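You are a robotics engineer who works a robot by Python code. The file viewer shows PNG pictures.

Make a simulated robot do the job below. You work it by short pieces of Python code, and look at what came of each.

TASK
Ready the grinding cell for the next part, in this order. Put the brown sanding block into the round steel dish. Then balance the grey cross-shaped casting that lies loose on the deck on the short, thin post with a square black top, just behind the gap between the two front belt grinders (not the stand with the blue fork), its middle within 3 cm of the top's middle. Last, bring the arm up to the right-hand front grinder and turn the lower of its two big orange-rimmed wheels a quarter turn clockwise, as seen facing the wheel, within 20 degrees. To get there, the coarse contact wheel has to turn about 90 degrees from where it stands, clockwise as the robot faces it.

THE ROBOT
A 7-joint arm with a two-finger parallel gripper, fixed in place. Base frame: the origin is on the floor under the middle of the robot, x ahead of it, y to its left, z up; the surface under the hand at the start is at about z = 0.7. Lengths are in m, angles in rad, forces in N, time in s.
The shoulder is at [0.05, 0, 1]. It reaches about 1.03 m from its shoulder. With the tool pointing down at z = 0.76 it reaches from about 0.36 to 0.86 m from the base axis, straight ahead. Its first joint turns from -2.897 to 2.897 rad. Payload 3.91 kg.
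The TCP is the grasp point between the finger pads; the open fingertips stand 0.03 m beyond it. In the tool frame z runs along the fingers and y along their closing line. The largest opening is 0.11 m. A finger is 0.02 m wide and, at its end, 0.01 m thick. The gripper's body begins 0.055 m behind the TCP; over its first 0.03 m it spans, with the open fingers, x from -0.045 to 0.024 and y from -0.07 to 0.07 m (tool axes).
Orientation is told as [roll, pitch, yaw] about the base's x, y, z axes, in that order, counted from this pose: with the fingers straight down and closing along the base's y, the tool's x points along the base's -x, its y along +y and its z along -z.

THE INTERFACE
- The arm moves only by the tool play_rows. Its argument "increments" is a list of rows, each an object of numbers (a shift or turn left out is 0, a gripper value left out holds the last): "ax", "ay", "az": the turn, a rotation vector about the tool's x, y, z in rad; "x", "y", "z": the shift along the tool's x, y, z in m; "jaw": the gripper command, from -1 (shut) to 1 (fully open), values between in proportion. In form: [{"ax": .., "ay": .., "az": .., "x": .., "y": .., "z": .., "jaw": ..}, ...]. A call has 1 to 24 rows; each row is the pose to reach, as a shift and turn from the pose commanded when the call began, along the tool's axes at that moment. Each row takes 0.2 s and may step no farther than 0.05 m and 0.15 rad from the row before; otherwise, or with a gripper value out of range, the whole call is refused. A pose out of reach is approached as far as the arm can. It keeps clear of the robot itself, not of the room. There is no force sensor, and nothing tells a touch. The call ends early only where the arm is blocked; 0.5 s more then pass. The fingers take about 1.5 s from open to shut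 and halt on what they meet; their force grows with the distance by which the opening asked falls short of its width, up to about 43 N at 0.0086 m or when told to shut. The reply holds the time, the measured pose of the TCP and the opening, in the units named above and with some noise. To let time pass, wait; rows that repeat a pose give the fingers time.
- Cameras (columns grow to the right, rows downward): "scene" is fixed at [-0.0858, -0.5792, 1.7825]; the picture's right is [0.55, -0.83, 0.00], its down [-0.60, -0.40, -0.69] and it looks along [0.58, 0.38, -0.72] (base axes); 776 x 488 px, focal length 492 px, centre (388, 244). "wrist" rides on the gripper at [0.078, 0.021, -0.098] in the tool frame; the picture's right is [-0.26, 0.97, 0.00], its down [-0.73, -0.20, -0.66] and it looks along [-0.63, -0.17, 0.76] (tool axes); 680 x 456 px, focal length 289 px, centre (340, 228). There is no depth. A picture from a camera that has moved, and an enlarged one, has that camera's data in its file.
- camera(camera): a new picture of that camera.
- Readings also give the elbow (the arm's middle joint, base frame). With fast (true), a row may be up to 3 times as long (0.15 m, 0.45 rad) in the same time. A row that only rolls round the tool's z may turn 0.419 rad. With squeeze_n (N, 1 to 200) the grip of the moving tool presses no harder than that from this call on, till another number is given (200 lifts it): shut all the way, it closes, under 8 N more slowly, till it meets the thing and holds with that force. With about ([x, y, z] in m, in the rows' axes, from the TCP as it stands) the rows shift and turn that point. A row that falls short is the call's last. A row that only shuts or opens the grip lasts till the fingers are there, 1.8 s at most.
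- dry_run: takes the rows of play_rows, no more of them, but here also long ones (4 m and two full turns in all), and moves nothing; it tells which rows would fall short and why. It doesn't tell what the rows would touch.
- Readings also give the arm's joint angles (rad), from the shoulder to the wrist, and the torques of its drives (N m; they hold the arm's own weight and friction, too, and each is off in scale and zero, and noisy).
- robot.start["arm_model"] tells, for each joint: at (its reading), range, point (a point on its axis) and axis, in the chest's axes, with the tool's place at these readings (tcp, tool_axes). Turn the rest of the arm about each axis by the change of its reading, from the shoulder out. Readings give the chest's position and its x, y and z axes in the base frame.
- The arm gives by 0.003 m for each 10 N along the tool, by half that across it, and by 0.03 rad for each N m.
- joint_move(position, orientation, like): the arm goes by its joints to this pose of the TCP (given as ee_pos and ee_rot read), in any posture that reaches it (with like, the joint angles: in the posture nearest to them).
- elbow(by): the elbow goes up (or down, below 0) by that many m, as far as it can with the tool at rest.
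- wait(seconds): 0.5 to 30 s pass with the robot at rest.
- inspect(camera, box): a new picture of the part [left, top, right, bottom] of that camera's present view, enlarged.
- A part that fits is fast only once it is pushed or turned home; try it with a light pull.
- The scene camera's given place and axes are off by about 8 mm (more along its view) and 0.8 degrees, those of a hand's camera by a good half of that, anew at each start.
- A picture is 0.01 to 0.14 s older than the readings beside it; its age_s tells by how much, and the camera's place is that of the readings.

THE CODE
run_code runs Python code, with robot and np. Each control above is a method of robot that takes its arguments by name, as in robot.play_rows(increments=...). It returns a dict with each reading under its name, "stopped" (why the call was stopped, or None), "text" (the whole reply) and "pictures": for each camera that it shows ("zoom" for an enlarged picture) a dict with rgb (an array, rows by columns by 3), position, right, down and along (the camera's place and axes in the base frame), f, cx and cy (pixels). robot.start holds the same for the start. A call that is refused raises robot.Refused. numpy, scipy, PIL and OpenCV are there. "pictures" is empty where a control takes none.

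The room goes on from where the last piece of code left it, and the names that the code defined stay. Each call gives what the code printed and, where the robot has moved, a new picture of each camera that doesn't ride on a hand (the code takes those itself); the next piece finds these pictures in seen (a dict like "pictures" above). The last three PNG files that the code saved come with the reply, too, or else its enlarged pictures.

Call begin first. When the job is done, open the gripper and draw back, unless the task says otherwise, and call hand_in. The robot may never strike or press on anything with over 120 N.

Request:
begin()

```text
The code runs in /workdir/runs/start0.
time: 0.0
ee_pos: [0.2751, -0.2455, 1.3804]
ee_rot: [0.0, 0.001, 0.0]
width: 0.1101
joint angles: [0.766, -0.171, -0.049, 1.417, -0.009, 1.895, -0.817]
joint torques: [0.45, -7.16, 0.05, -8.7, -0.02, -0.05, 0.05]
elbow: [0.0228, 0.0203, 1.4233]
chest position: [-0.0001, 0.0011, 1.0003]
chest axes: [[1.0, -0.0002, 0.0], [0.0002, 1.0, 0.0], [0.0, 0.0, 1.0]]
at 0 s; pictures: scene
```

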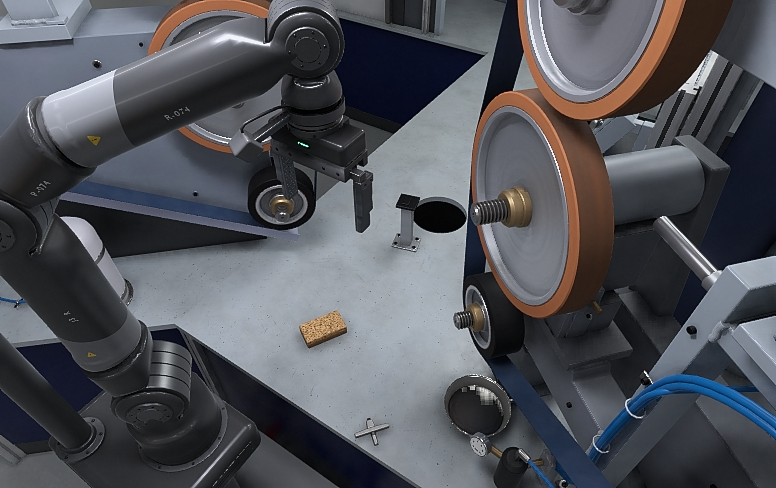

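```python
import pprint
print(robot.start.keys())
pprint.pprint({k:v for k,v in robot.start.items() if k!='pictures'})
for k,p in robot.start['pictures'].items():
    print(k,{a:b for a,b in p.items() if a!='rgb'})
from PIL import Image
def save(p,name,scale=1):
    im=Image.fromarray(np.asarray(p['rgb']).astype(np.uint8))
    if scale!=1: im=im.resize((int(im.width*scale),int(im.height*scale)),Image.LANCZOS)
    im.save(name)
r=robot.camera(camera='wrist')
print(r.keys()); print(r['pictures'].keys())
w0=r['pictures']['wrist']
print({a:b for a,b in w0.items() if a!='rgb'})
save(w0,'w0.png',1.5)
save(robot.start['pictures']['scene'],'s0.png',2)
```

```text
dict_keys(['stopped', 'text', 'time', 'ee_pos', 'ee_rot', 'width', 'joint angles', 'joint torques', 'elbow', 'chest position', 'chest axes', 'pictures', 'arm_model'])
{'arm_model': {'at': [0.76533,
                      -0.17191,
                      -0.04957,
                      1.41756,
                      -0.0089,
                      1.89578,
                      -0.81681],
               'axis': [[0.0, 0.0, -1.0],
                        [0.6928, 0.7211, 0.0],
                        [-0.1234, 0.1185, 0.9853],
                        [0.7272, 0.6863, 0.0085],
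                        [0.6485, -0.6911, 0.3193],
                        [0.7292, 0.6843, 0.0001],
                        [0.0, 0.0, -1.0]],
               'point': [[0.05, 0.0, -0.1798],
                         [0.05, 0.0, 0.0002],
                         [0.0344, 0.0149, 0.1244],
                         [0.0249, 0.0213, 0.4208],
                         [0.099, -0.0581, 0.4992],
                         [0.2754, -0.2461, 0.586],
                         [0.2754, -0.2461, 0.516]],
               'range': [[-2.86234, 2.86234],
                         [-1.46608, 2.05949],
                         [-2.56563, 2.56563],
                         [0.03491, 2.56563],
                         [-2.86234, 2.86234],
                         [-2.00713, 2.00713],
                         [-3.00197, 3.00197]],
               'slides': [False, False, False, False, False, False, False],
               'tcp': [0.2754, -0.2461, 0.381],
               'tool_axes': [[-1.0, 0.0003, 0.0],
                             [0.0003, 1.0, 0.0],
                             [0.0, 0.0, -1.0]]},
 'chest axes': [[1.0, -0.0002, 0.0], [0.0002, 1.0, 0.0], [0.0, 0.0, 1.0]],
 'chest position': [-0.0001, 0.0011, 1.0003],
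 'ee_pos': [0.2751, -0.2455, 1.3804],
 'ee_rot': [0.0, 0.001, 0.0],
 'elbow': [0.0228, 0.0203, 1.4233],
 'joint angles': [0.766, -0.171, -0.049, 1.417, -0.009, 1.895, -0.817],
 'joint torques': [0.45, -7.16, 0.05, -8.7, -0.02, -0.05, 0.05],
 'stopped': None,
 'text': 'time: 0.0\n'
         'ee_pos: [0.2751, -0.2455, 1.3804]\n'
         'ee_rot: [0.0, 0.001, 0.0]\n'
         'width: 0.1101\n'
         'joint angles: [0.766, -0.171, -0.049, 1.417, -0.009, 1.895, -0.817]\n'
         'joint torques: [0.45, -7.16, 0.05, -8.7, -0.02, -0.05, 0.05]\n'
         'elbow: [0.0228, 0.0203, 1.4233]\n'
         'chest position: [-0.0001, 0.0011, 1.0003]\n'
         'chest axes: [[1.0, -0.0002, 0.0], [0.0002, 1.0, 0.0], [0.0, 0.0, '
         '1.0]]',
 'time': 0.0,
 'width': 0.1101}
scene {'position': array([-0.0858, -0.5792,  1.7825]), 'right': array([ 0.551 , -0.8345,  0.    ]), 'down': array([-0.6003, -0.3964, -0.6946]), 'along': array([ 0.5796,  0.3828, -0.7194]), 'f': 492.1, 'cx': 388.0, 'cy': 244.0, 'age_s': 0.047}
wrist {'position': array([ 0.1969, -0.2245,  1.4768]), 'right': array([ 0.2569,  0.9665, -0.001 ]), 'down': array([ 0.7284, -0.1929,  0.6575]), 'along': array([ 0.6352, -0.1696, -0.7535]), 'f': 289.0, 'cx': 340.0, 'cy': 228.0, 'age_s': 0.047}
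dict_keys(['stopped', 'text', 'taken', 'pictures'])
dict_keys(['wrist'])
{'position': array([ 0.1969, -0.2245,  1.4768]), 'right': array([ 0.2569,  0.9665, -0.001 ]), 'down': array([ 0.7284, -0.1929,  0.6575]), 'along': array([ 0.6352, -0.1696, -0.7535]), 'f': 289.0, 'cx': 340.0, 'cy': 228.0, 'age_s': 0.047}
at 0 s; pictures: w0.png, s0.png
```

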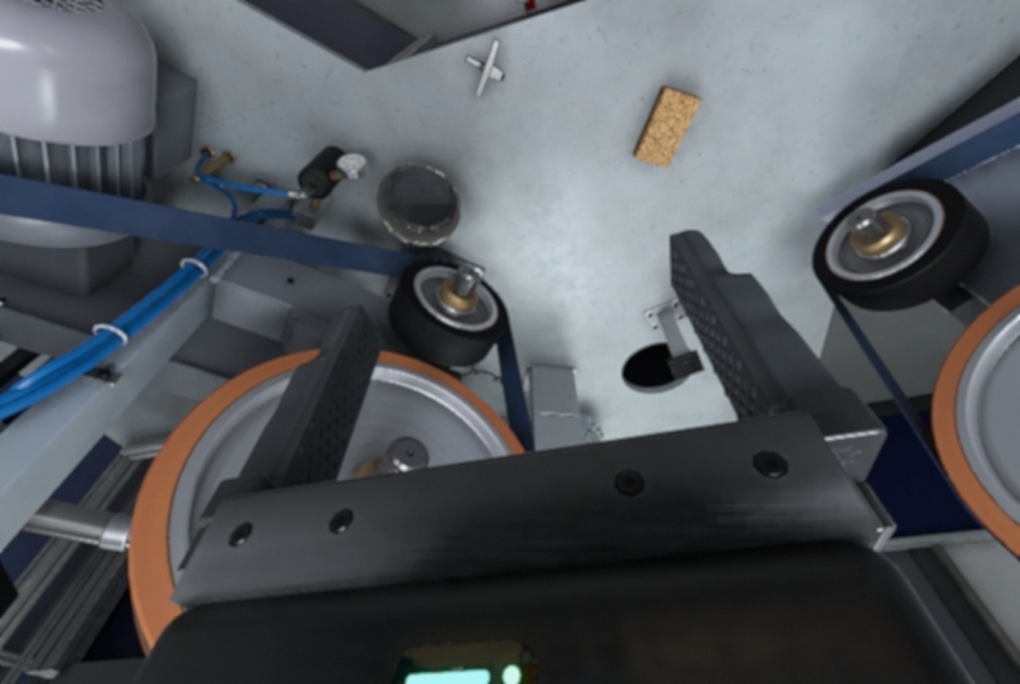

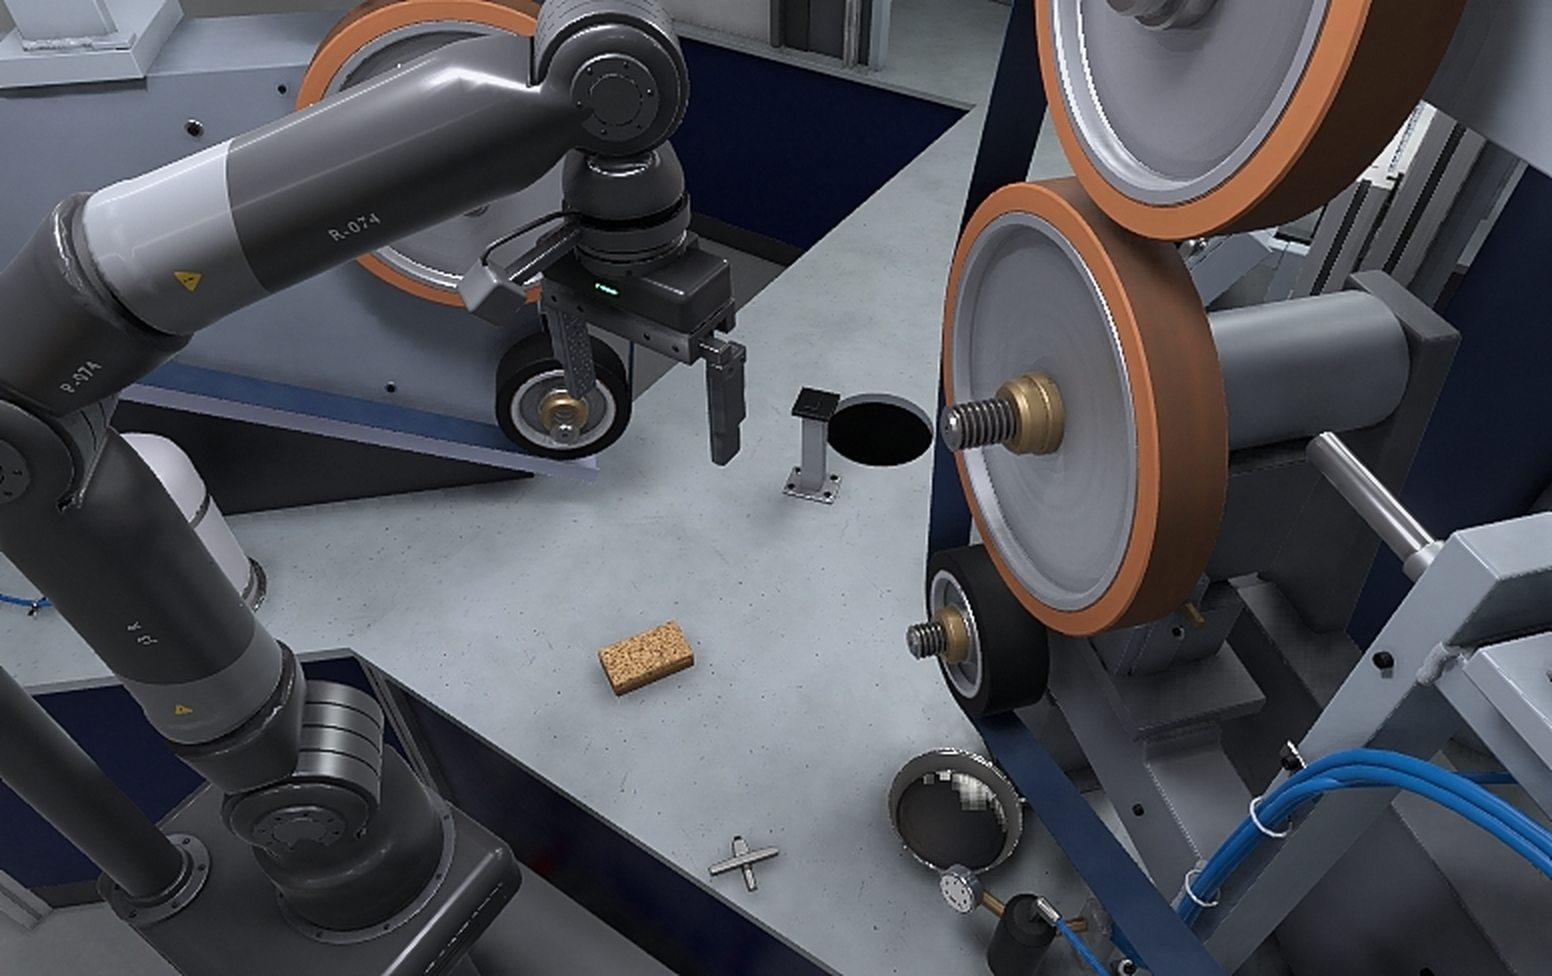

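```python
from scipy.spatial.transform import Rotation as Rot
import cv2
def ray(p,u,v):
    d=np.array(p['along'])+np.array(p['right'])*(u-p['cx'])/p['f']+np.array(p['down'])*(v-p['cy'])/p['f']
    return np.array(p['position']),d/np.linalg.norm(d)
def onz(p,u,v,z):
    o,d=ray(p,u,v); return o+d*(z-o[2])/d[2]
def proj(p,X):
    d=np.array(X)-p['position']; z=d@p['along']
    return np.array([p['cx']+p['f']*(d@p['right'])/z,p['cy']+p['f']*(d@p['down'])/z])
def tri(obs):
    A=np.zeros((3,3));b=np.zeros(3);R=[]
    for p,u,v in obs:
        o,d=ray(p,u,v);M=np.eye(3)-np.outer(d,d);A+=M;b+=M@o;R.append((o,M))
    X=np.linalg.solve(A,b)
    return X,[float(np.linalg.norm(M@(X-o))) for o,M in R]
np.set_printoptions(precision=4,suppress=True)
s0=robot.start['pictures']['scene']
for n,a,b in [('block',(323,326),(667/1.5,124/1.5)),('cross',(372,430),(487/1.5,68/1.5)),('dish',(478,404),(419/1.5,205/1.5)),('posttop',(408,201),(685/1.5,364/1.5)),('postbase',(406,242),(664/1.5,314/1.5)),('bolt',(475,213),(408/1.5,455/1.5)),('bolt small',(457,319),(470/1.5,275/1.5))]:
    print(n,tri([(s0,*a),(w0,*b)]))
z1=robot.inspect(camera='scene',box=[280,290,540,488])['pictures']['zoom'];save(z1,'z1.png')
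z2=robot.inspect(camera='scene',box=[440,70,660,340])['pictures']['zoom'];save(z2,'z2.png')
z3=robot.inspect(camera='scene',box=[370,170,480,270])['pictures']['zoom'];save(z3,'z3.png')
print(z1['rgb'].shape,{a:b for a,b in z1.items() if a!='rgb'})
```

```text
block (array([ 0.4579, -0.0173,  0.6781]), [0.00621898819110315, 0.006218988191103177])
cross (array([ 0.3008, -0.2885,  0.6708]), [0.008297605608656245, 0.00829760560865608])
dish (array([ 0.4667, -0.467 ,  0.7199]), [0.0065981973841993365, 0.006598197384199237])
posttop (array([ 0.8037, -0.0597,  0.9005]), [0.009546348119115802, 0.009546348119115507])
postbase (array([ 0.8231, -0.0506,  0.722 ]), [0.013544435135634103, 0.013544435135633767])
bolt (array([ 0.4604, -0.3807,  1.2715]), [0.00386122572630881, 0.00386122572630895])
bolt small (array([ 0.5057, -0.3679,  0.9325]), [0.0076985416075835865, 0.007698541607583588])
(488, 776, 3) {'position': array([-0.0858, -0.5792,  1.7825]), 'right': array([ 0.551 , -0.8345,  0.    ]), 'down': array([-0.6003, -0.3964, -0.6946]), 'along': array([ 0.5796,  0.3828, -0.7194]), 'f': 1212.8, 'cx': 333.8, 'cy': -113.4, 'age_s': 0.047}
at 0 s; pictures: z1.png, z2.png, z3.png
```

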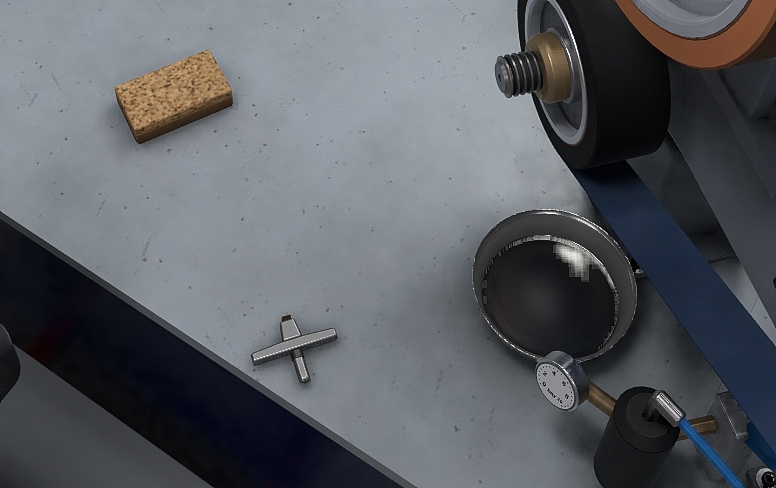

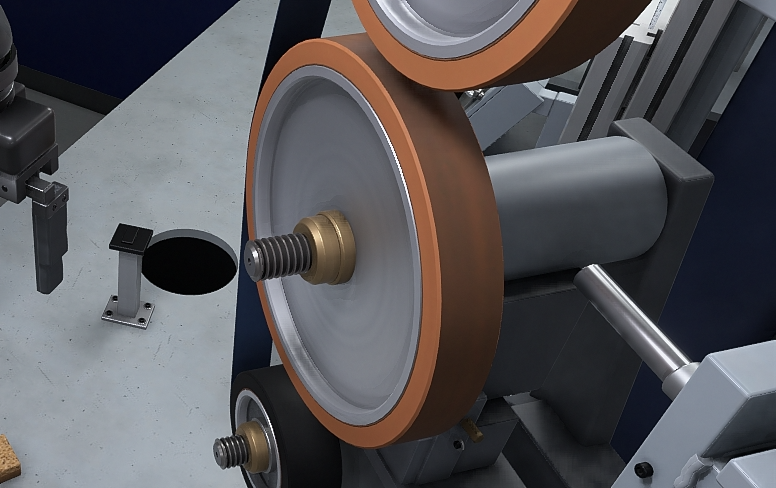

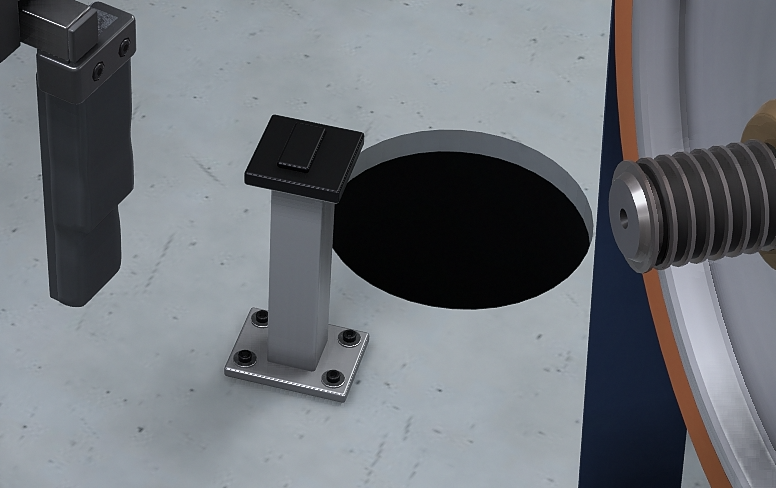

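```python
print('left small bolt',tri([(s0,283,216),(w0,865/1.5,217/1.5)]))
R0=np.diag([-1.,1,-1])
def rpy2R(rpy): return Rot.from_euler('xyz',rpy).as_matrix()@R0
def R2rpy(R): return Rot.from_matrix(R@R0.T).as_euler('xyz')
class S: pass
st=S(); st.last=robot.start
st.p=np.array(robot.start['ee_pos']); st.R=rpy2R(robot.start['ee_rot']); st.jaw=1.0
def show(r):
    print('t',r.get('time'),'pos',r['ee_pos'],'rot',r['ee_rot'],'w',r['width'],'stop',r['stopped']); print('  q',r['joint angles'],'elb',r['elbow'],'\n  tq',r['joint torques'])
def mkrows(poses,jaw=None):
    rows=[]
    for p,R in poses:
        d=st.R.T@(np.array(p)-st.p); a=Rot.from_matrix(st.R.T@R).as_rotvec()
        row=dict(x=float(d[0]),y=float(d[1]),z=float(d[2]),ax=float(a[0]),ay=float(a[1]),az=float(a[2]))
        if jaw is not None: row['jaw']=float(jaw)
        rows.append(row)
    return rows
def interp(p0,Ra,p1,Rb,step=0.04,astep=0.12):
    p0=np.array(p0,float);p1=np.array(p1,float)
    rv=Rot.from_matrix(Ra.T@Rb).as_rotvec()
    n=max(1,int(np.ceil(max(np.linalg.norm(p1-p0)/step,np.linalg.norm(rv)/astep))))
    return [(p0+(p1-p0)*i/n,Ra@Rot.from_rotvec(rv*i/n).as_matrix()) for i in range(1,n+1)]
def play(poses,jaw=None,quiet=False,**kw):
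    r=None
    for i in range(0,len(poses),24):
        ch=poses[i:i+24]
        r=robot.play_rows(increments=mkrows(ch,jaw),**kw); st.last=r
        if jaw is not None: st.jaw=jaw
        pm=np.array(r['ee_pos']);Rm=rpy2R(r['ee_rot'])
        if r['stopped'] or np.linalg.norm(pm-ch[-1][0])>0.012:
            print('!! STOP/short',r['text']); st.p=pm; st.R=Rm; st.ok=False; return r
        st.p=np.array(ch[-1][0]);st.R=ch[-1][1]
    st.ok=True
    if not quiet: show(r); print('  err',np.array(r['ee_pos'])-st.p,Rot.from_matrix(rpy2R(r['ee_rot'])@st.R.T).as_rotvec())
    return r
def move(p,R=None,step=0.04,astep=0.12,jaw=None,**kw):
    if R is None: R=st.R
    return play(interp(st.p,st.R,p,R,step,astep),jaw,**kw)
def dry(*wps):
    poses=[]
    for p,R in wps: poses.append((np.array(p,float),R))
    r=robot.dry_run(increments=mkrows(poses)); print(r['text']); return r
def grip(j,**kw):
    r=robot.play_rows(increments=[{'jaw':float(j)}],**kw); st.jaw=j; st.last=r; show(r); return r
pics={}
def wpic(name,scale=1.5):
    p=robot.camera(camera='wrist')['pictures']['wrist']; pics[name]=p; p['ee']=(st.last['ee_pos'],st.last['ee_rot']); save(p,name+'.png',scale); return p
def zoom(cam,box,name):
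    p=robot.inspect(camera=cam,box=[int(b) for b in box])['pictures']['zoom']; pics[name]=p; p['ee']=(st.last['ee_pos'],st.last['ee_rot']); save(p,name+'.png'); return p
pics['w0']=w0;pics['s0']=s0
dry(([0.40,-0.10,1.1],rpy2R([0,0,0])))
```

```text
left small bolt (array([0.6375, 0.2577, 0.8065]), [0.009786600515211963, 0.009786600515212119])
every row is in reach
at 0 s; pictures: scene
```

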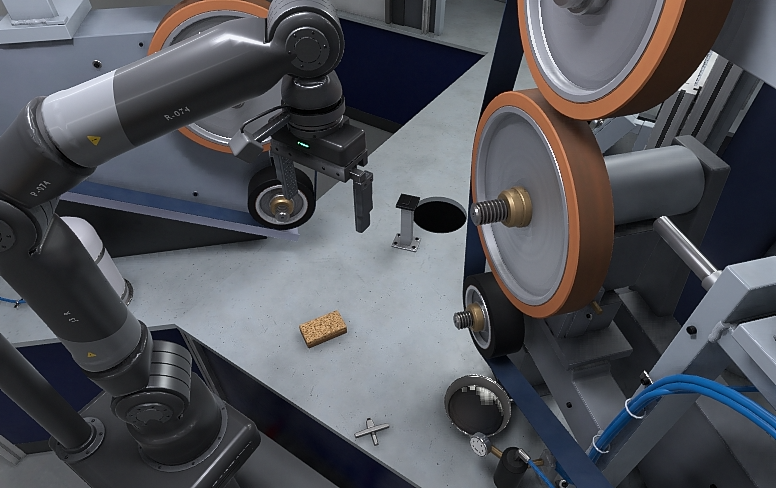

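```python
move([0.36,-0.08,1.25],rpy2R([0,0,0]))
wpic('w1')
move([0.42,-0.05,1.0],rpy2R([0,0,0]))
wpic('w2')
```

```text
t 1.8 pos [0.3597, -0.0791, 1.2493] rot [-0.002, 0.001, -0.002] w 0.1101 stop None
  q [0.606, -0.297, 0.258, 1.852, 0.073, 1.578, -0.356] elb [-0.0113, 0.0594, 1.4144] 
  tq [0.06, -3.72, -1.21, -9.28, 0.05, 0.06, 0.03]
  err [-0.0003  0.0009 -0.0007] [-0.002  0.001 -0.002]
t 3.7 pos [0.4213, -0.0507, 1.0015] rot [0.0, 0.001, 0.0] w 0.1101 stop None
  q [0.548, -0.016, 0.412, 2.243, 0.007, 0.913, -0.141] elb [0.085, -0.001, 1.421] 
  tq [0.93, -10.28, -0.17, -7.78, 0.08, -0.03, 0.02]
  err [ 0.0013 -0.0007  0.0015] [0.    0.001 0.   ]
at 4 s; pictures: scene, w1.png, w2.png
```

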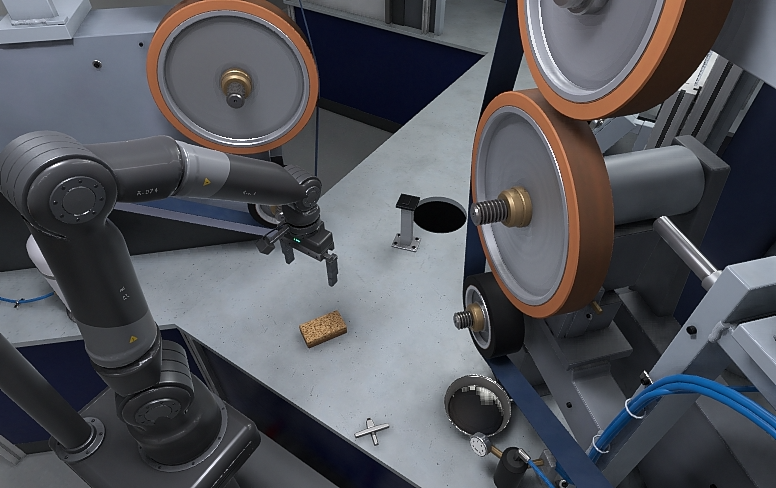

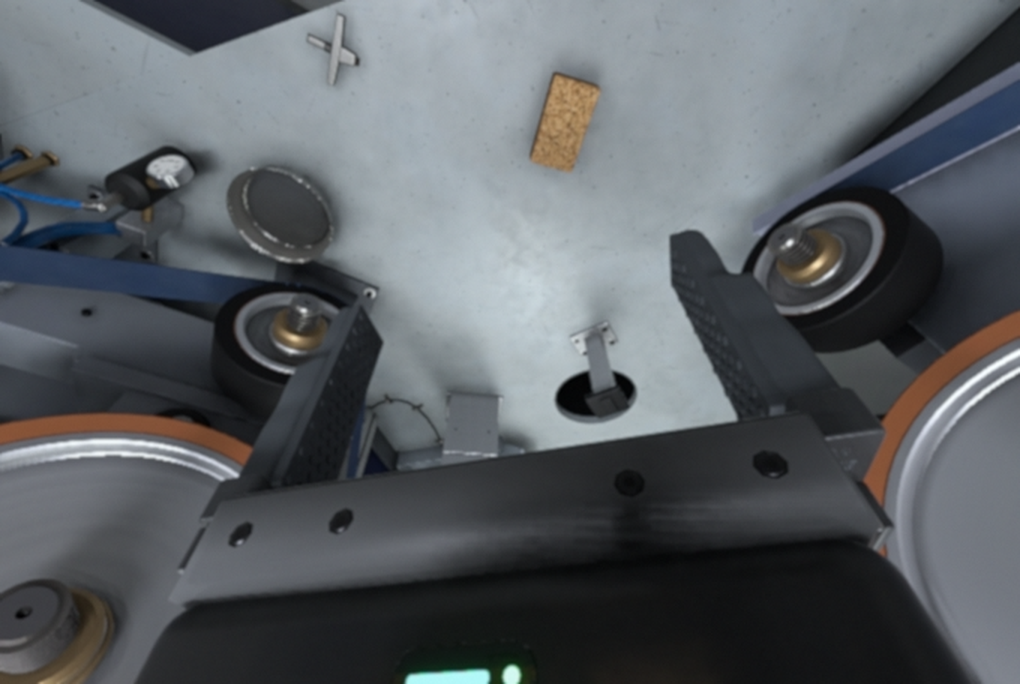

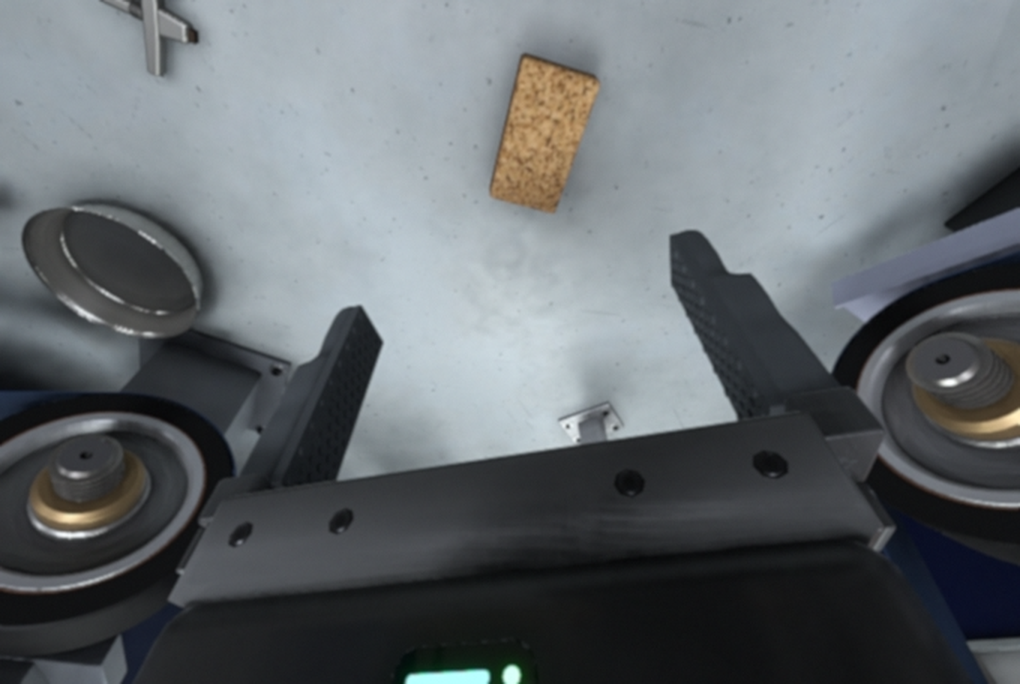

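```python
def T(*obs):
    return tri([(pics[n],u/(1.5 if n[0]=='w' else 1),v/(1.5 if n[0]=='w' else 1)) for n,u,v in obs])
for a,b,c in zip([(524,54),(599,77),(555,212),(490,194)],[(555,72),(600,86),(571,171),(530,160)],[(664,86),(701,98),(668,167),(634,157)]):
    print(T(('w2',*a),('w1',*b),('w0',*c)))
print('small bolt R',T(('w2',85,455),('w1',303,300),('w0',470,271)))
print('small bolt L',T(('w2',942,359),('w1',781,238),('w0',862,214)))
print('big bolt R',T(('w1',24,613),('w0',409,456)))
move([0.40,-0.12,0.95],rpy2R([0,0,-0.7]))
wpic('w3')
move([0.36,-0.2,0.95],rpy2R([0,0,-1.3]))
wpic('w4')
```

```text
(array([ 0.3937, -0.0317,  0.7135]), [0.00031075758678516125, 0.001306248779037556, 0.0013068424032549447])
(array([0.42  , 0.0185, 0.73  ]), [0.0007438431629182886, 0.001428670723473587, 0.0017781745911642662])
(array([ 0.5145, -0.0332,  0.7289]), [0.00015968452742660036, 0.0011802549995474372, 0.0013370992806964613])
(array([ 0.4872, -0.0859,  0.7201]), [0.00029910083985947977, 0.0006211337647260358, 0.000769110820321188])
small bolt R (array([ 0.5076, -0.3696,  0.9292]), [0.0015936682701529854, 0.0035458097432519266, 0.0021411677760827526])
small bolt L (array([0.5673, 0.1655, 0.9212]), [0.002179701445888703, 0.002532001960835654, 0.0041818036625390275])
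big bolt R (array([ 0.473 , -0.3862,  1.2652]), [0.0021992882571355457, 0.0021992882571355344])
t 5.4 pos [0.3989, -0.1208, 0.9508] rot [0.0, 0.001, -0.704] w 0.1101 stop None
  q [0.62, 0.061, 0.297, 2.318, -0.024, 0.764, 0.394] elb [0.1086, -0.028, 1.4177] 
  tq [-0.05, -12.04, 0.64, -7.32, -0.09, -0.06, 0.06]
  err [-0.0011 -0.0008  0.0008] [ 0.0006  0.0008 -0.004 ]
t 6.7 pos [0.3607, -0.2004, 0.9497] rot [-0.002, 0.002, -1.304] w 0.1101 stop None
  q [0.717, 0.061, 0.148, 2.318, -0.014, 0.766, 0.742] elb [0.1014, -0.0376, 1.4174] 
  tq [0.03, -12.2, 0.22, -7.05, -0.06, -0.11, 0.13]
  err [ 0.0007 -0.0004 -0.0003] [ 0.0014  0.0025 -0.004 ]
at 7 s; pictures: scene, w3.png, w4.png
```

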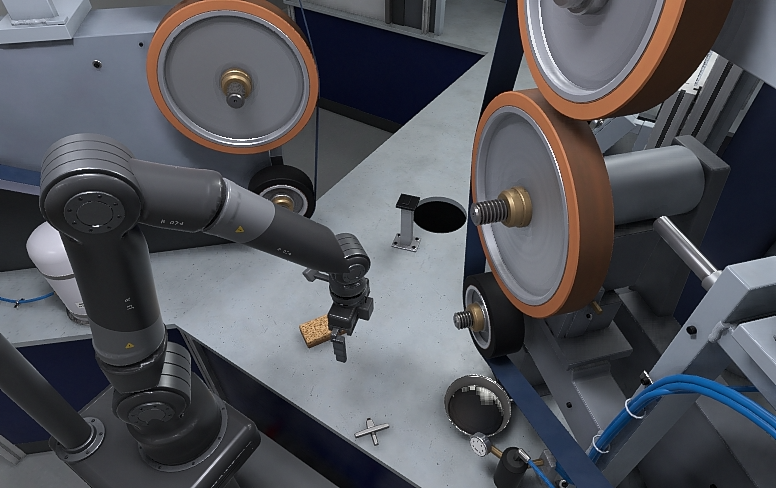

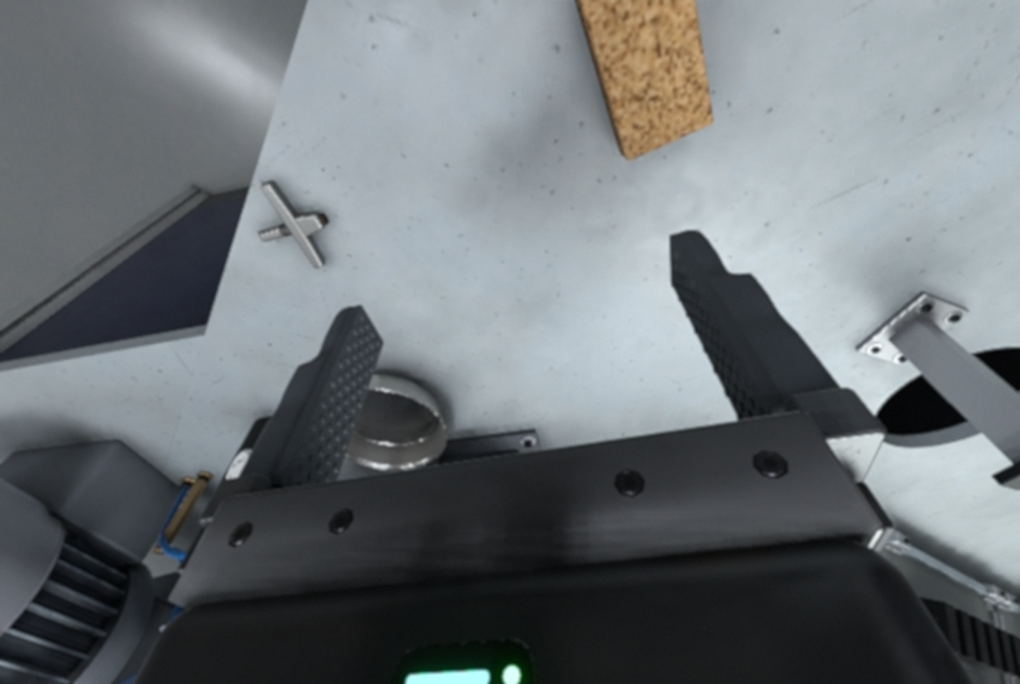

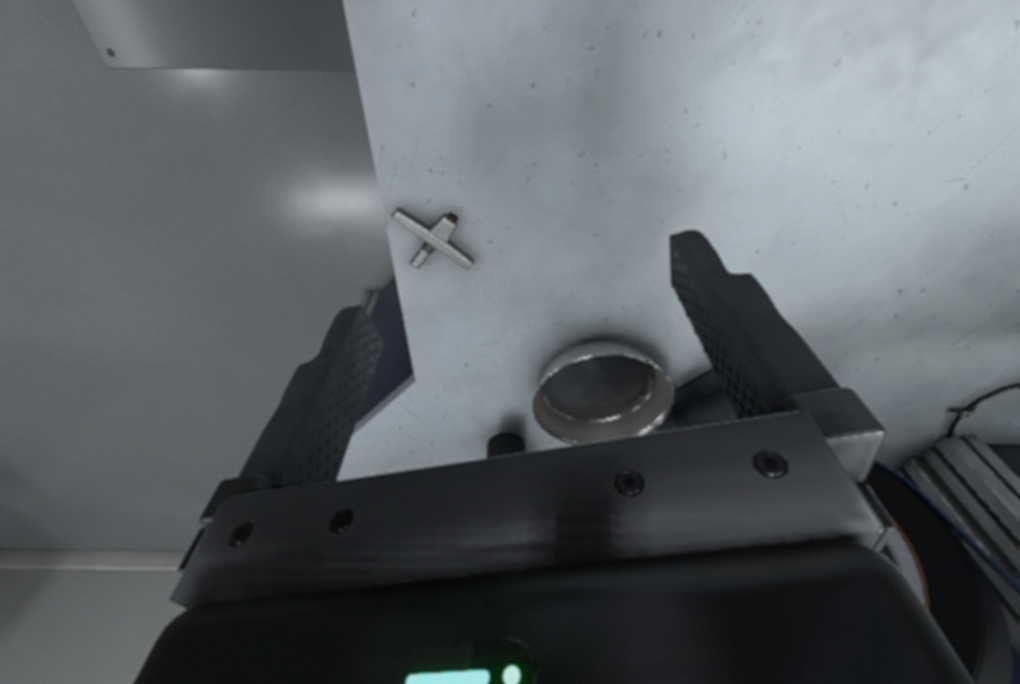

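```python
def rect(p,z,x0,x1,y0,y1,res=0.001):
    # top view: up=+x, left=+y
    xs=np.arange(x1,x0,-res); ys=np.arange(y1,y0,-res)
    X,Y=np.meshgrid(xs,ys,indexing='ij')
    D=np.stack([X,Y,np.full_like(X,z)],-1)-p['position']
    zz=D@p['along']; u=p['cx']+p['f']*(D@p['right'])/zz; v=p['cy']+p['f']*(D@p['down'])/zz
    u[zz<0.01]=-100
    return cv2.remap(np.asarray(p['rgb']).astype(np.uint8),(u-0.5).astype(np.float32),(v-0.5).astype(np.float32),cv2.INTER_CUBIC)
ims=[rect(pics[n],0.70,0.2,0.7,-0.6,0.1,0.001) for n in ['w2','w3','w4','s0']]
Image.fromarray(np.vstack([np.hstack(ims[:2]),np.hstack(ims[2:])])).save('r.png')
zoom('wrist',[240,110,340,200],'zc')
zoom('wrist',[320,200,480,310],'zd')
```

```text
at 7 s; pictures: r.png, zc.png, zd.png
```

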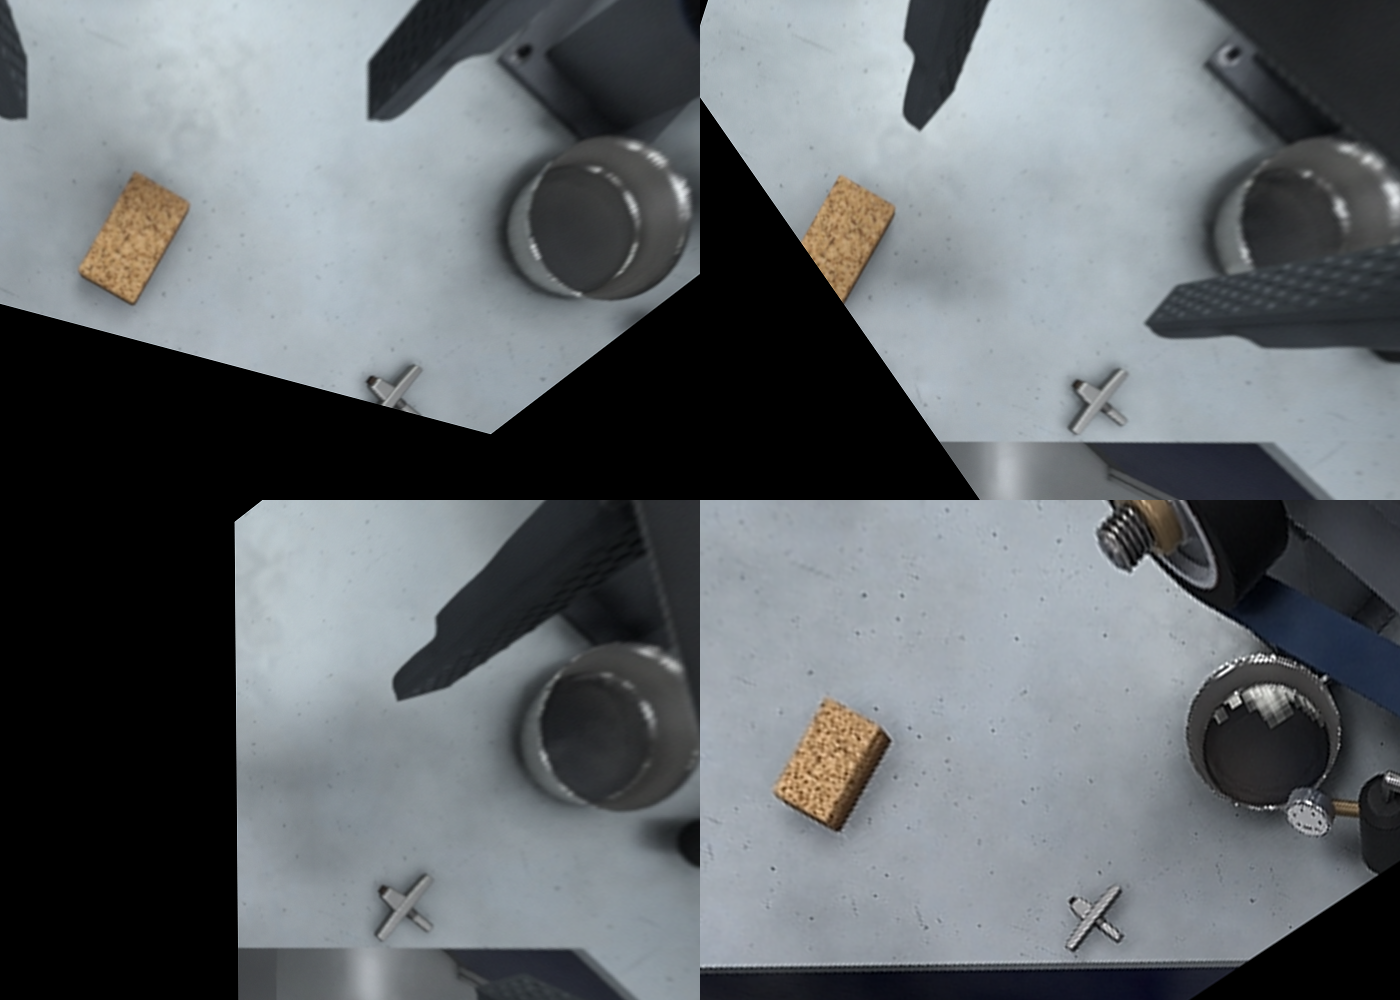

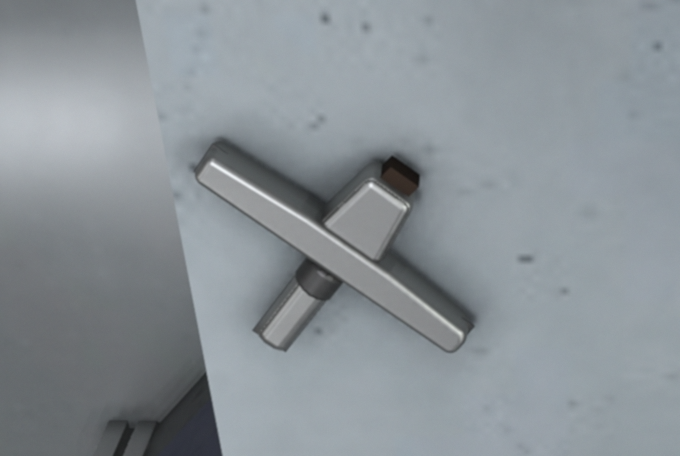

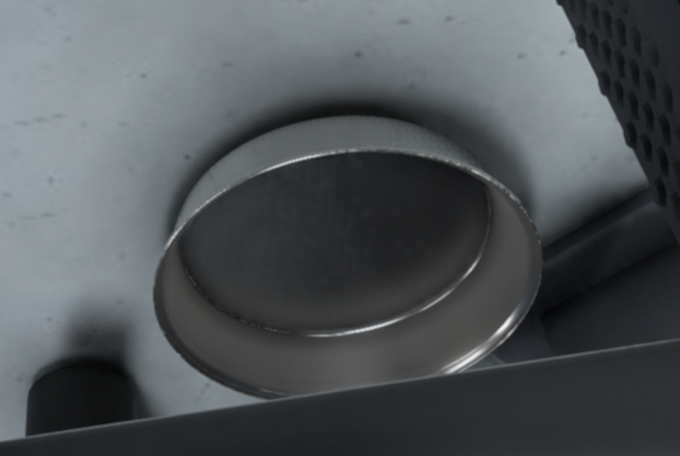

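```python
def hires(name,cam='wrist',n=2,out=False):
    W,H=(680,456) if cam=='wrist' else (776,488)
    big=np.zeros((H*n,W*n,3),np.uint8); ps=[]
    for i in range(n):
        for j in range(n):
            box=[j*W//n,i*H//n,(j+1)*W//n,(i+1)*H//n]
            p=robot.inspect(camera=cam,box=box)['pictures']['zoom']; ps.append(p)
            big[i*H:(i+1)*H,j*W:(j+1)*W]=p['rgb']
    p0=ps[0]
    q=dict(rgb=big,f=p0['f'],cx=p0['cx'],cy=p0['cy'],ee=(st.last['ee_pos'],st.last['ee_rot']))
    for k in ['position','right','down','along']: q[k]=np.mean([p[k] for p in ps],0)
    pics[name]=q
    if out: save(q,name+'.png')
    return q,ps
q,ps=hires('h1',out=True)
for p in ps: print(p['f'],p['cx'],p['cy'],p['position'],p['along'])
hires('hs0','scene',4)
move([0.36,-0.28,0.90],rpy2R([0,0,-0.9])@Rot.from_rotvec([0,0.0,0]).as_matrix())
hires('h2',out=True)
```

```text
577.9 680.0 456.0 [ 0.3589 -0.1204  1.0474] [ 0.0033 -0.6552 -0.7555]
577.9 0.0 456.0 [ 0.3589 -0.1204  1.0474] [ 0.0033 -0.6552 -0.7555]
577.9 680.0 0.0 [ 0.3589 -0.1204  1.0474] [ 0.0033 -0.6552 -0.7555]
577.9 0.0 0.0 [ 0.3589 -0.1204  1.0474] [ 0.0033 -0.6552 -0.7555]
t 7.9 pos [0.3616, -0.2814, 0.8993] rot [0.0, 0.004, -0.895] w 0.1101 stop None
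  q [0.899, 0.257, 0.178, 2.229, -0.072, 0.665, 0.227] elb [0.1444, -0.107, 1.3957] 
  tq [-0.24, -16.25, 0.16, -6.49, -0.11, -0.16, 0.14]
  err [ 0.0016 -0.0014 -0.0007] [0.0031 0.0025 0.005 ]
at 8 s; pictures: scene, h1.png, h2.png
```

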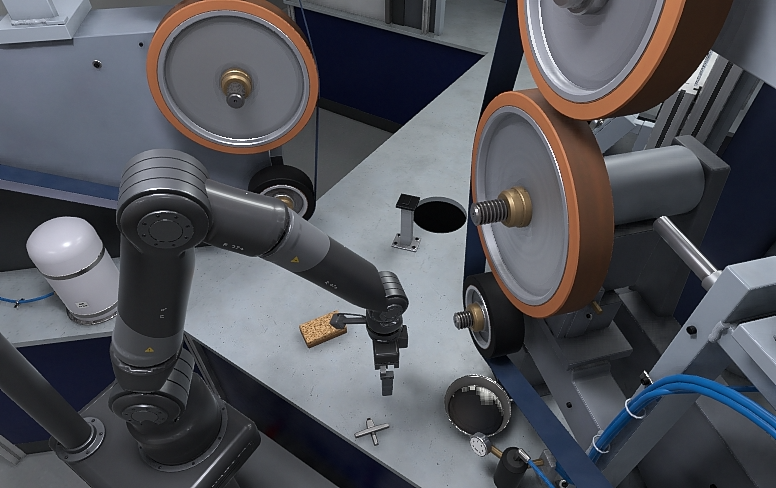

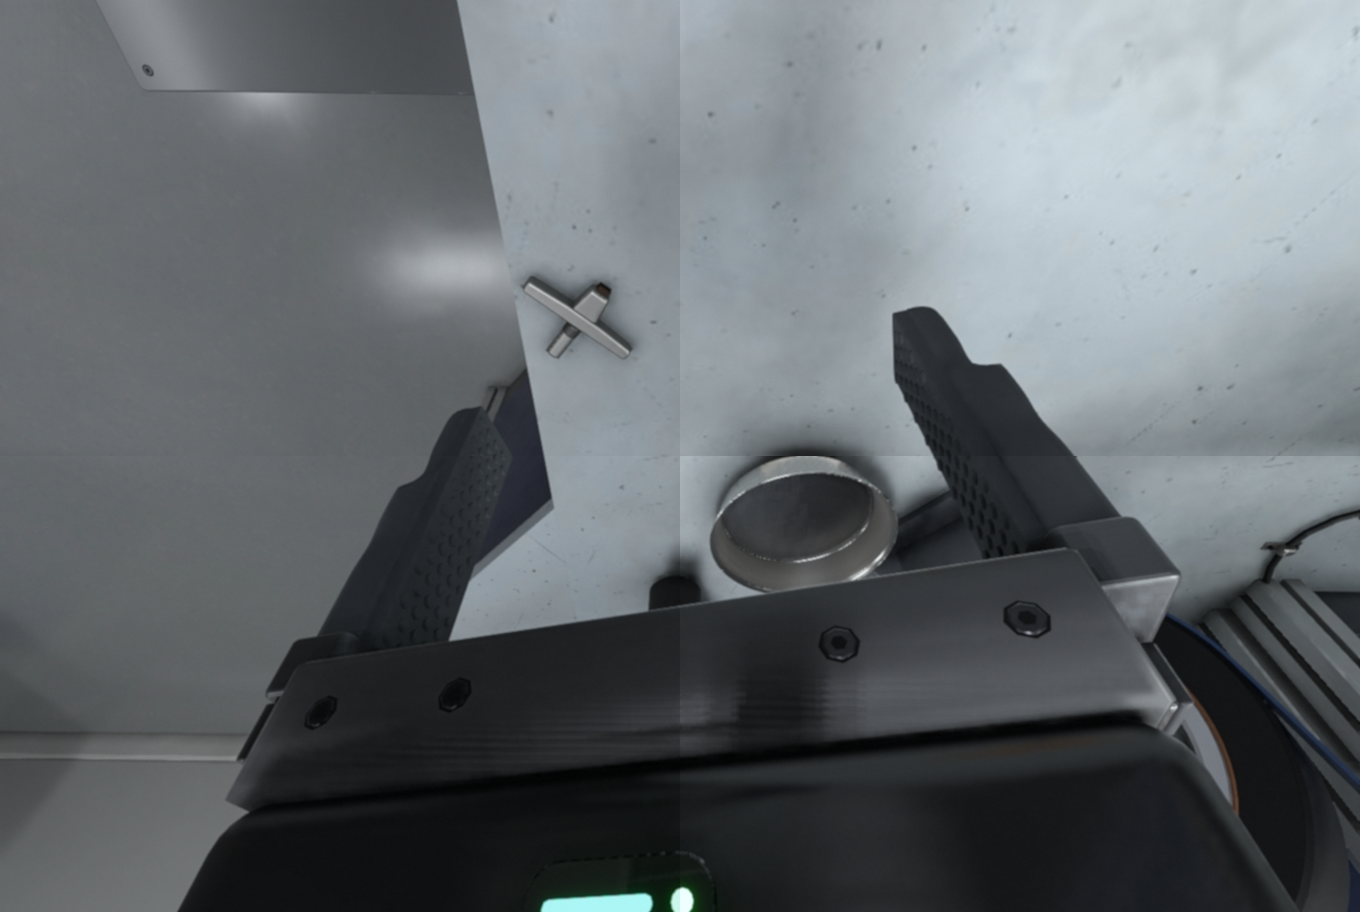

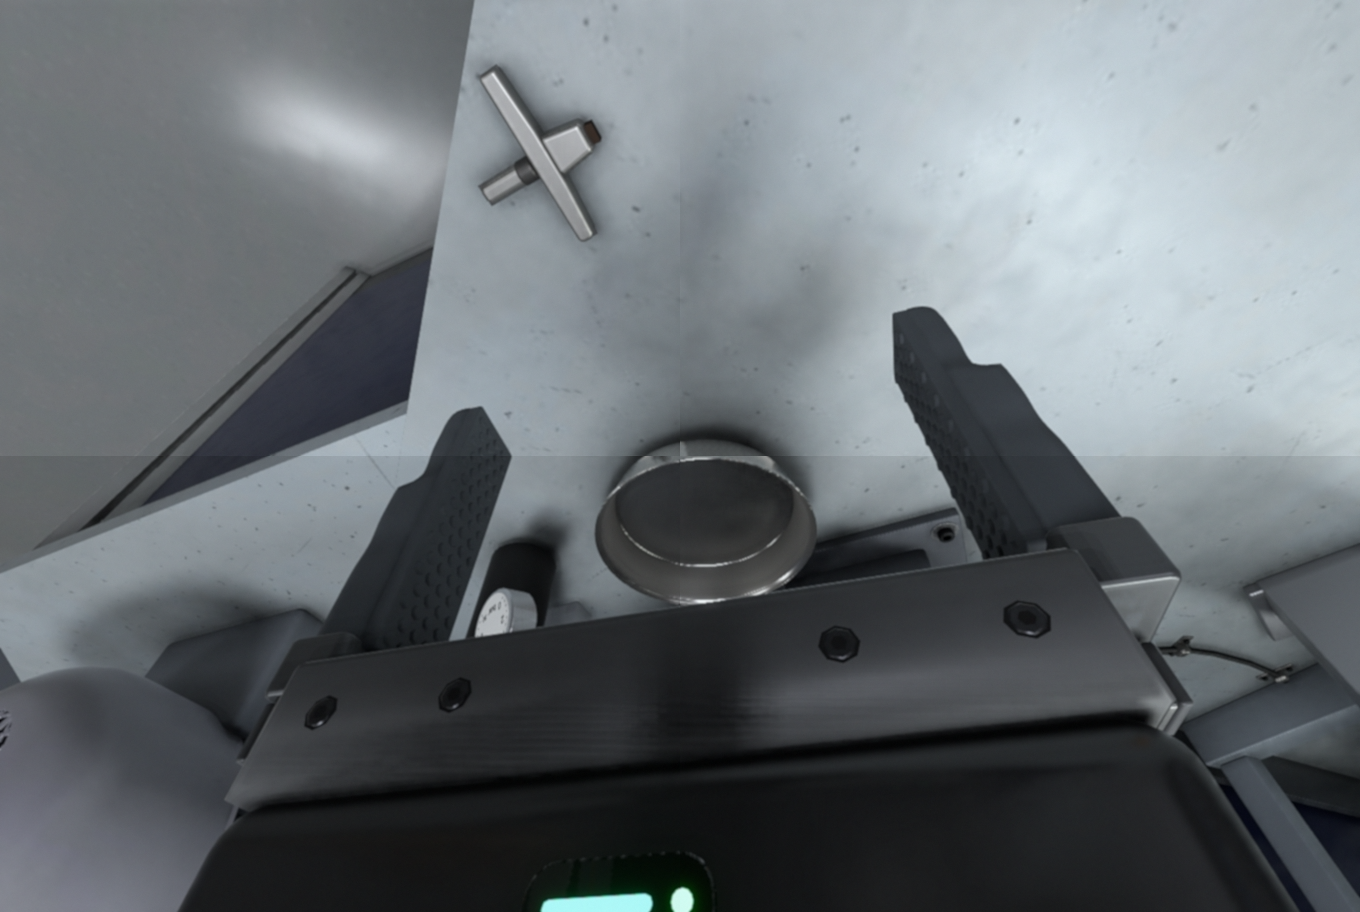

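```python
def Rz(a): return Rot.from_rotvec([0,0,a]).as_matrix()
def Ry(a): return Rot.from_rotvec([0,a,0]).as_matrix()
def Rx(a): return Rot.from_rotvec([a,0,0]).as_matrix()
def RR(yaw,tilt=0,roll=0):  # tilt>0: fingers lean forward (along yaw heading)
    return Rz(yaw)@Ry(-tilt)@Rx(roll)@R0
move([0.36,-0.28,0.90],RR(-0.9,0.55)); hires('h3',out=True)
move([0.42,-0.15,0.93],RR(0.0,0.3)); hires('h4')
move([0.45,-0.15,0.90],RR(1.0,0.0)); hires('h5')
move([0.46,-0.05,0.88],RR(-0.5,0.0)); hires('h6',out=True)
move([0.42,-0.05,0.95],RR(-0.1,0.6)); hires('h7',out=True)
```

```text
t 10.3 pos [0.3622, -0.2812, 0.9006] rot [0.006, -0.547, -0.9] w 0.1101 stop None
  q [-0.058, 0.176, -0.775, 2.529, -0.244, -0.052, 0.469] elb [0.1555, -0.0207, 1.4068] 
  tq [1.03, -9.98, -0.89, -5.99, 0.06, -0.71, 0.08]
  err [ 0.0022 -0.0012  0.0006] [ 0.0055 -0.0021  0.0031]
t 12.5 pos [0.4215, -0.1506, 0.9303] rot [0.0, -0.304, -0.001] w 0.1101 stop None
  q [0.829, 0.07, 0.389, 2.412, 0.264, 0.403, -0.672] elb [0.1024, -0.0354, 1.4156] 
  tq [0.61, -10.4, -0.13, -7.33, -0.04, -0.39, 0.06]
  err [ 0.0015 -0.0006  0.0003] [-0.    -0.004 -0.001]
t 14.7 pos [0.4509, -0.1496, 0.9] rot [-0.004, 0.001, 0.998] w 0.1101 stop None
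  q [0.674, 0.283, 0.351, 2.208, -0.155, 0.67, -1.215] elb [0.1779, -0.0862, 1.3943] 
  tq [0.07, -16.68, 0.87, -6.77, -0.09, -0.04, 0.12]
  err [0.0009 0.0004 0.    ] [-0.003  -0.0028 -0.002 ]
t 17.7 pos [0.4595, -0.0503, 0.8812] rot [0.003, 0.0, -0.501] w 0.1101 stop None
  q [0.201, 0.278, 0.086, 2.264, -0.037, 0.597, 0.414] elb [0.2007, -0.0282, 1.3922] 
  tq [0.61, -15.86, 0.19, -6.0, 0.08, -0.08, 0.02]
  err [-0.0005 -0.0003  0.0012] [ 0.0026 -0.0014 -0.001 ]
!! STOP/short time: 19.3
ee_pos: [0.4292, -0.0522, 0.9378]
ee_rot: [0.018, -0.488, -0.182]
width: 0.1101
joint angles: [0.211, -0.04, 0.077, 2.564, -0.002, 0.131, 0.045]
joint torques: [0.49, -8.29, 0.11, -7.11, -0.12, -0.57, 0.13]
elbow: [0.0716, -0.0011, 1.4244]
out of reach, approached as far as the arm can: row 6 (row 6: joint 4 at its end (1 is at the shoulder); short by 0.015 m and 0.14 rad)
joints allow a turn about the tool's z of: [4.189, -4.363]
chest position: [-0.0001, 0.0011, 1.0003]
chest axes: [[1.0, -0.0002, 0.0], [0.0002, 1.0, 0.0], [0.0, 0.0, 1.0]]
at 19 s; pictures: scene, h3.png, h6.png, h7.png
```

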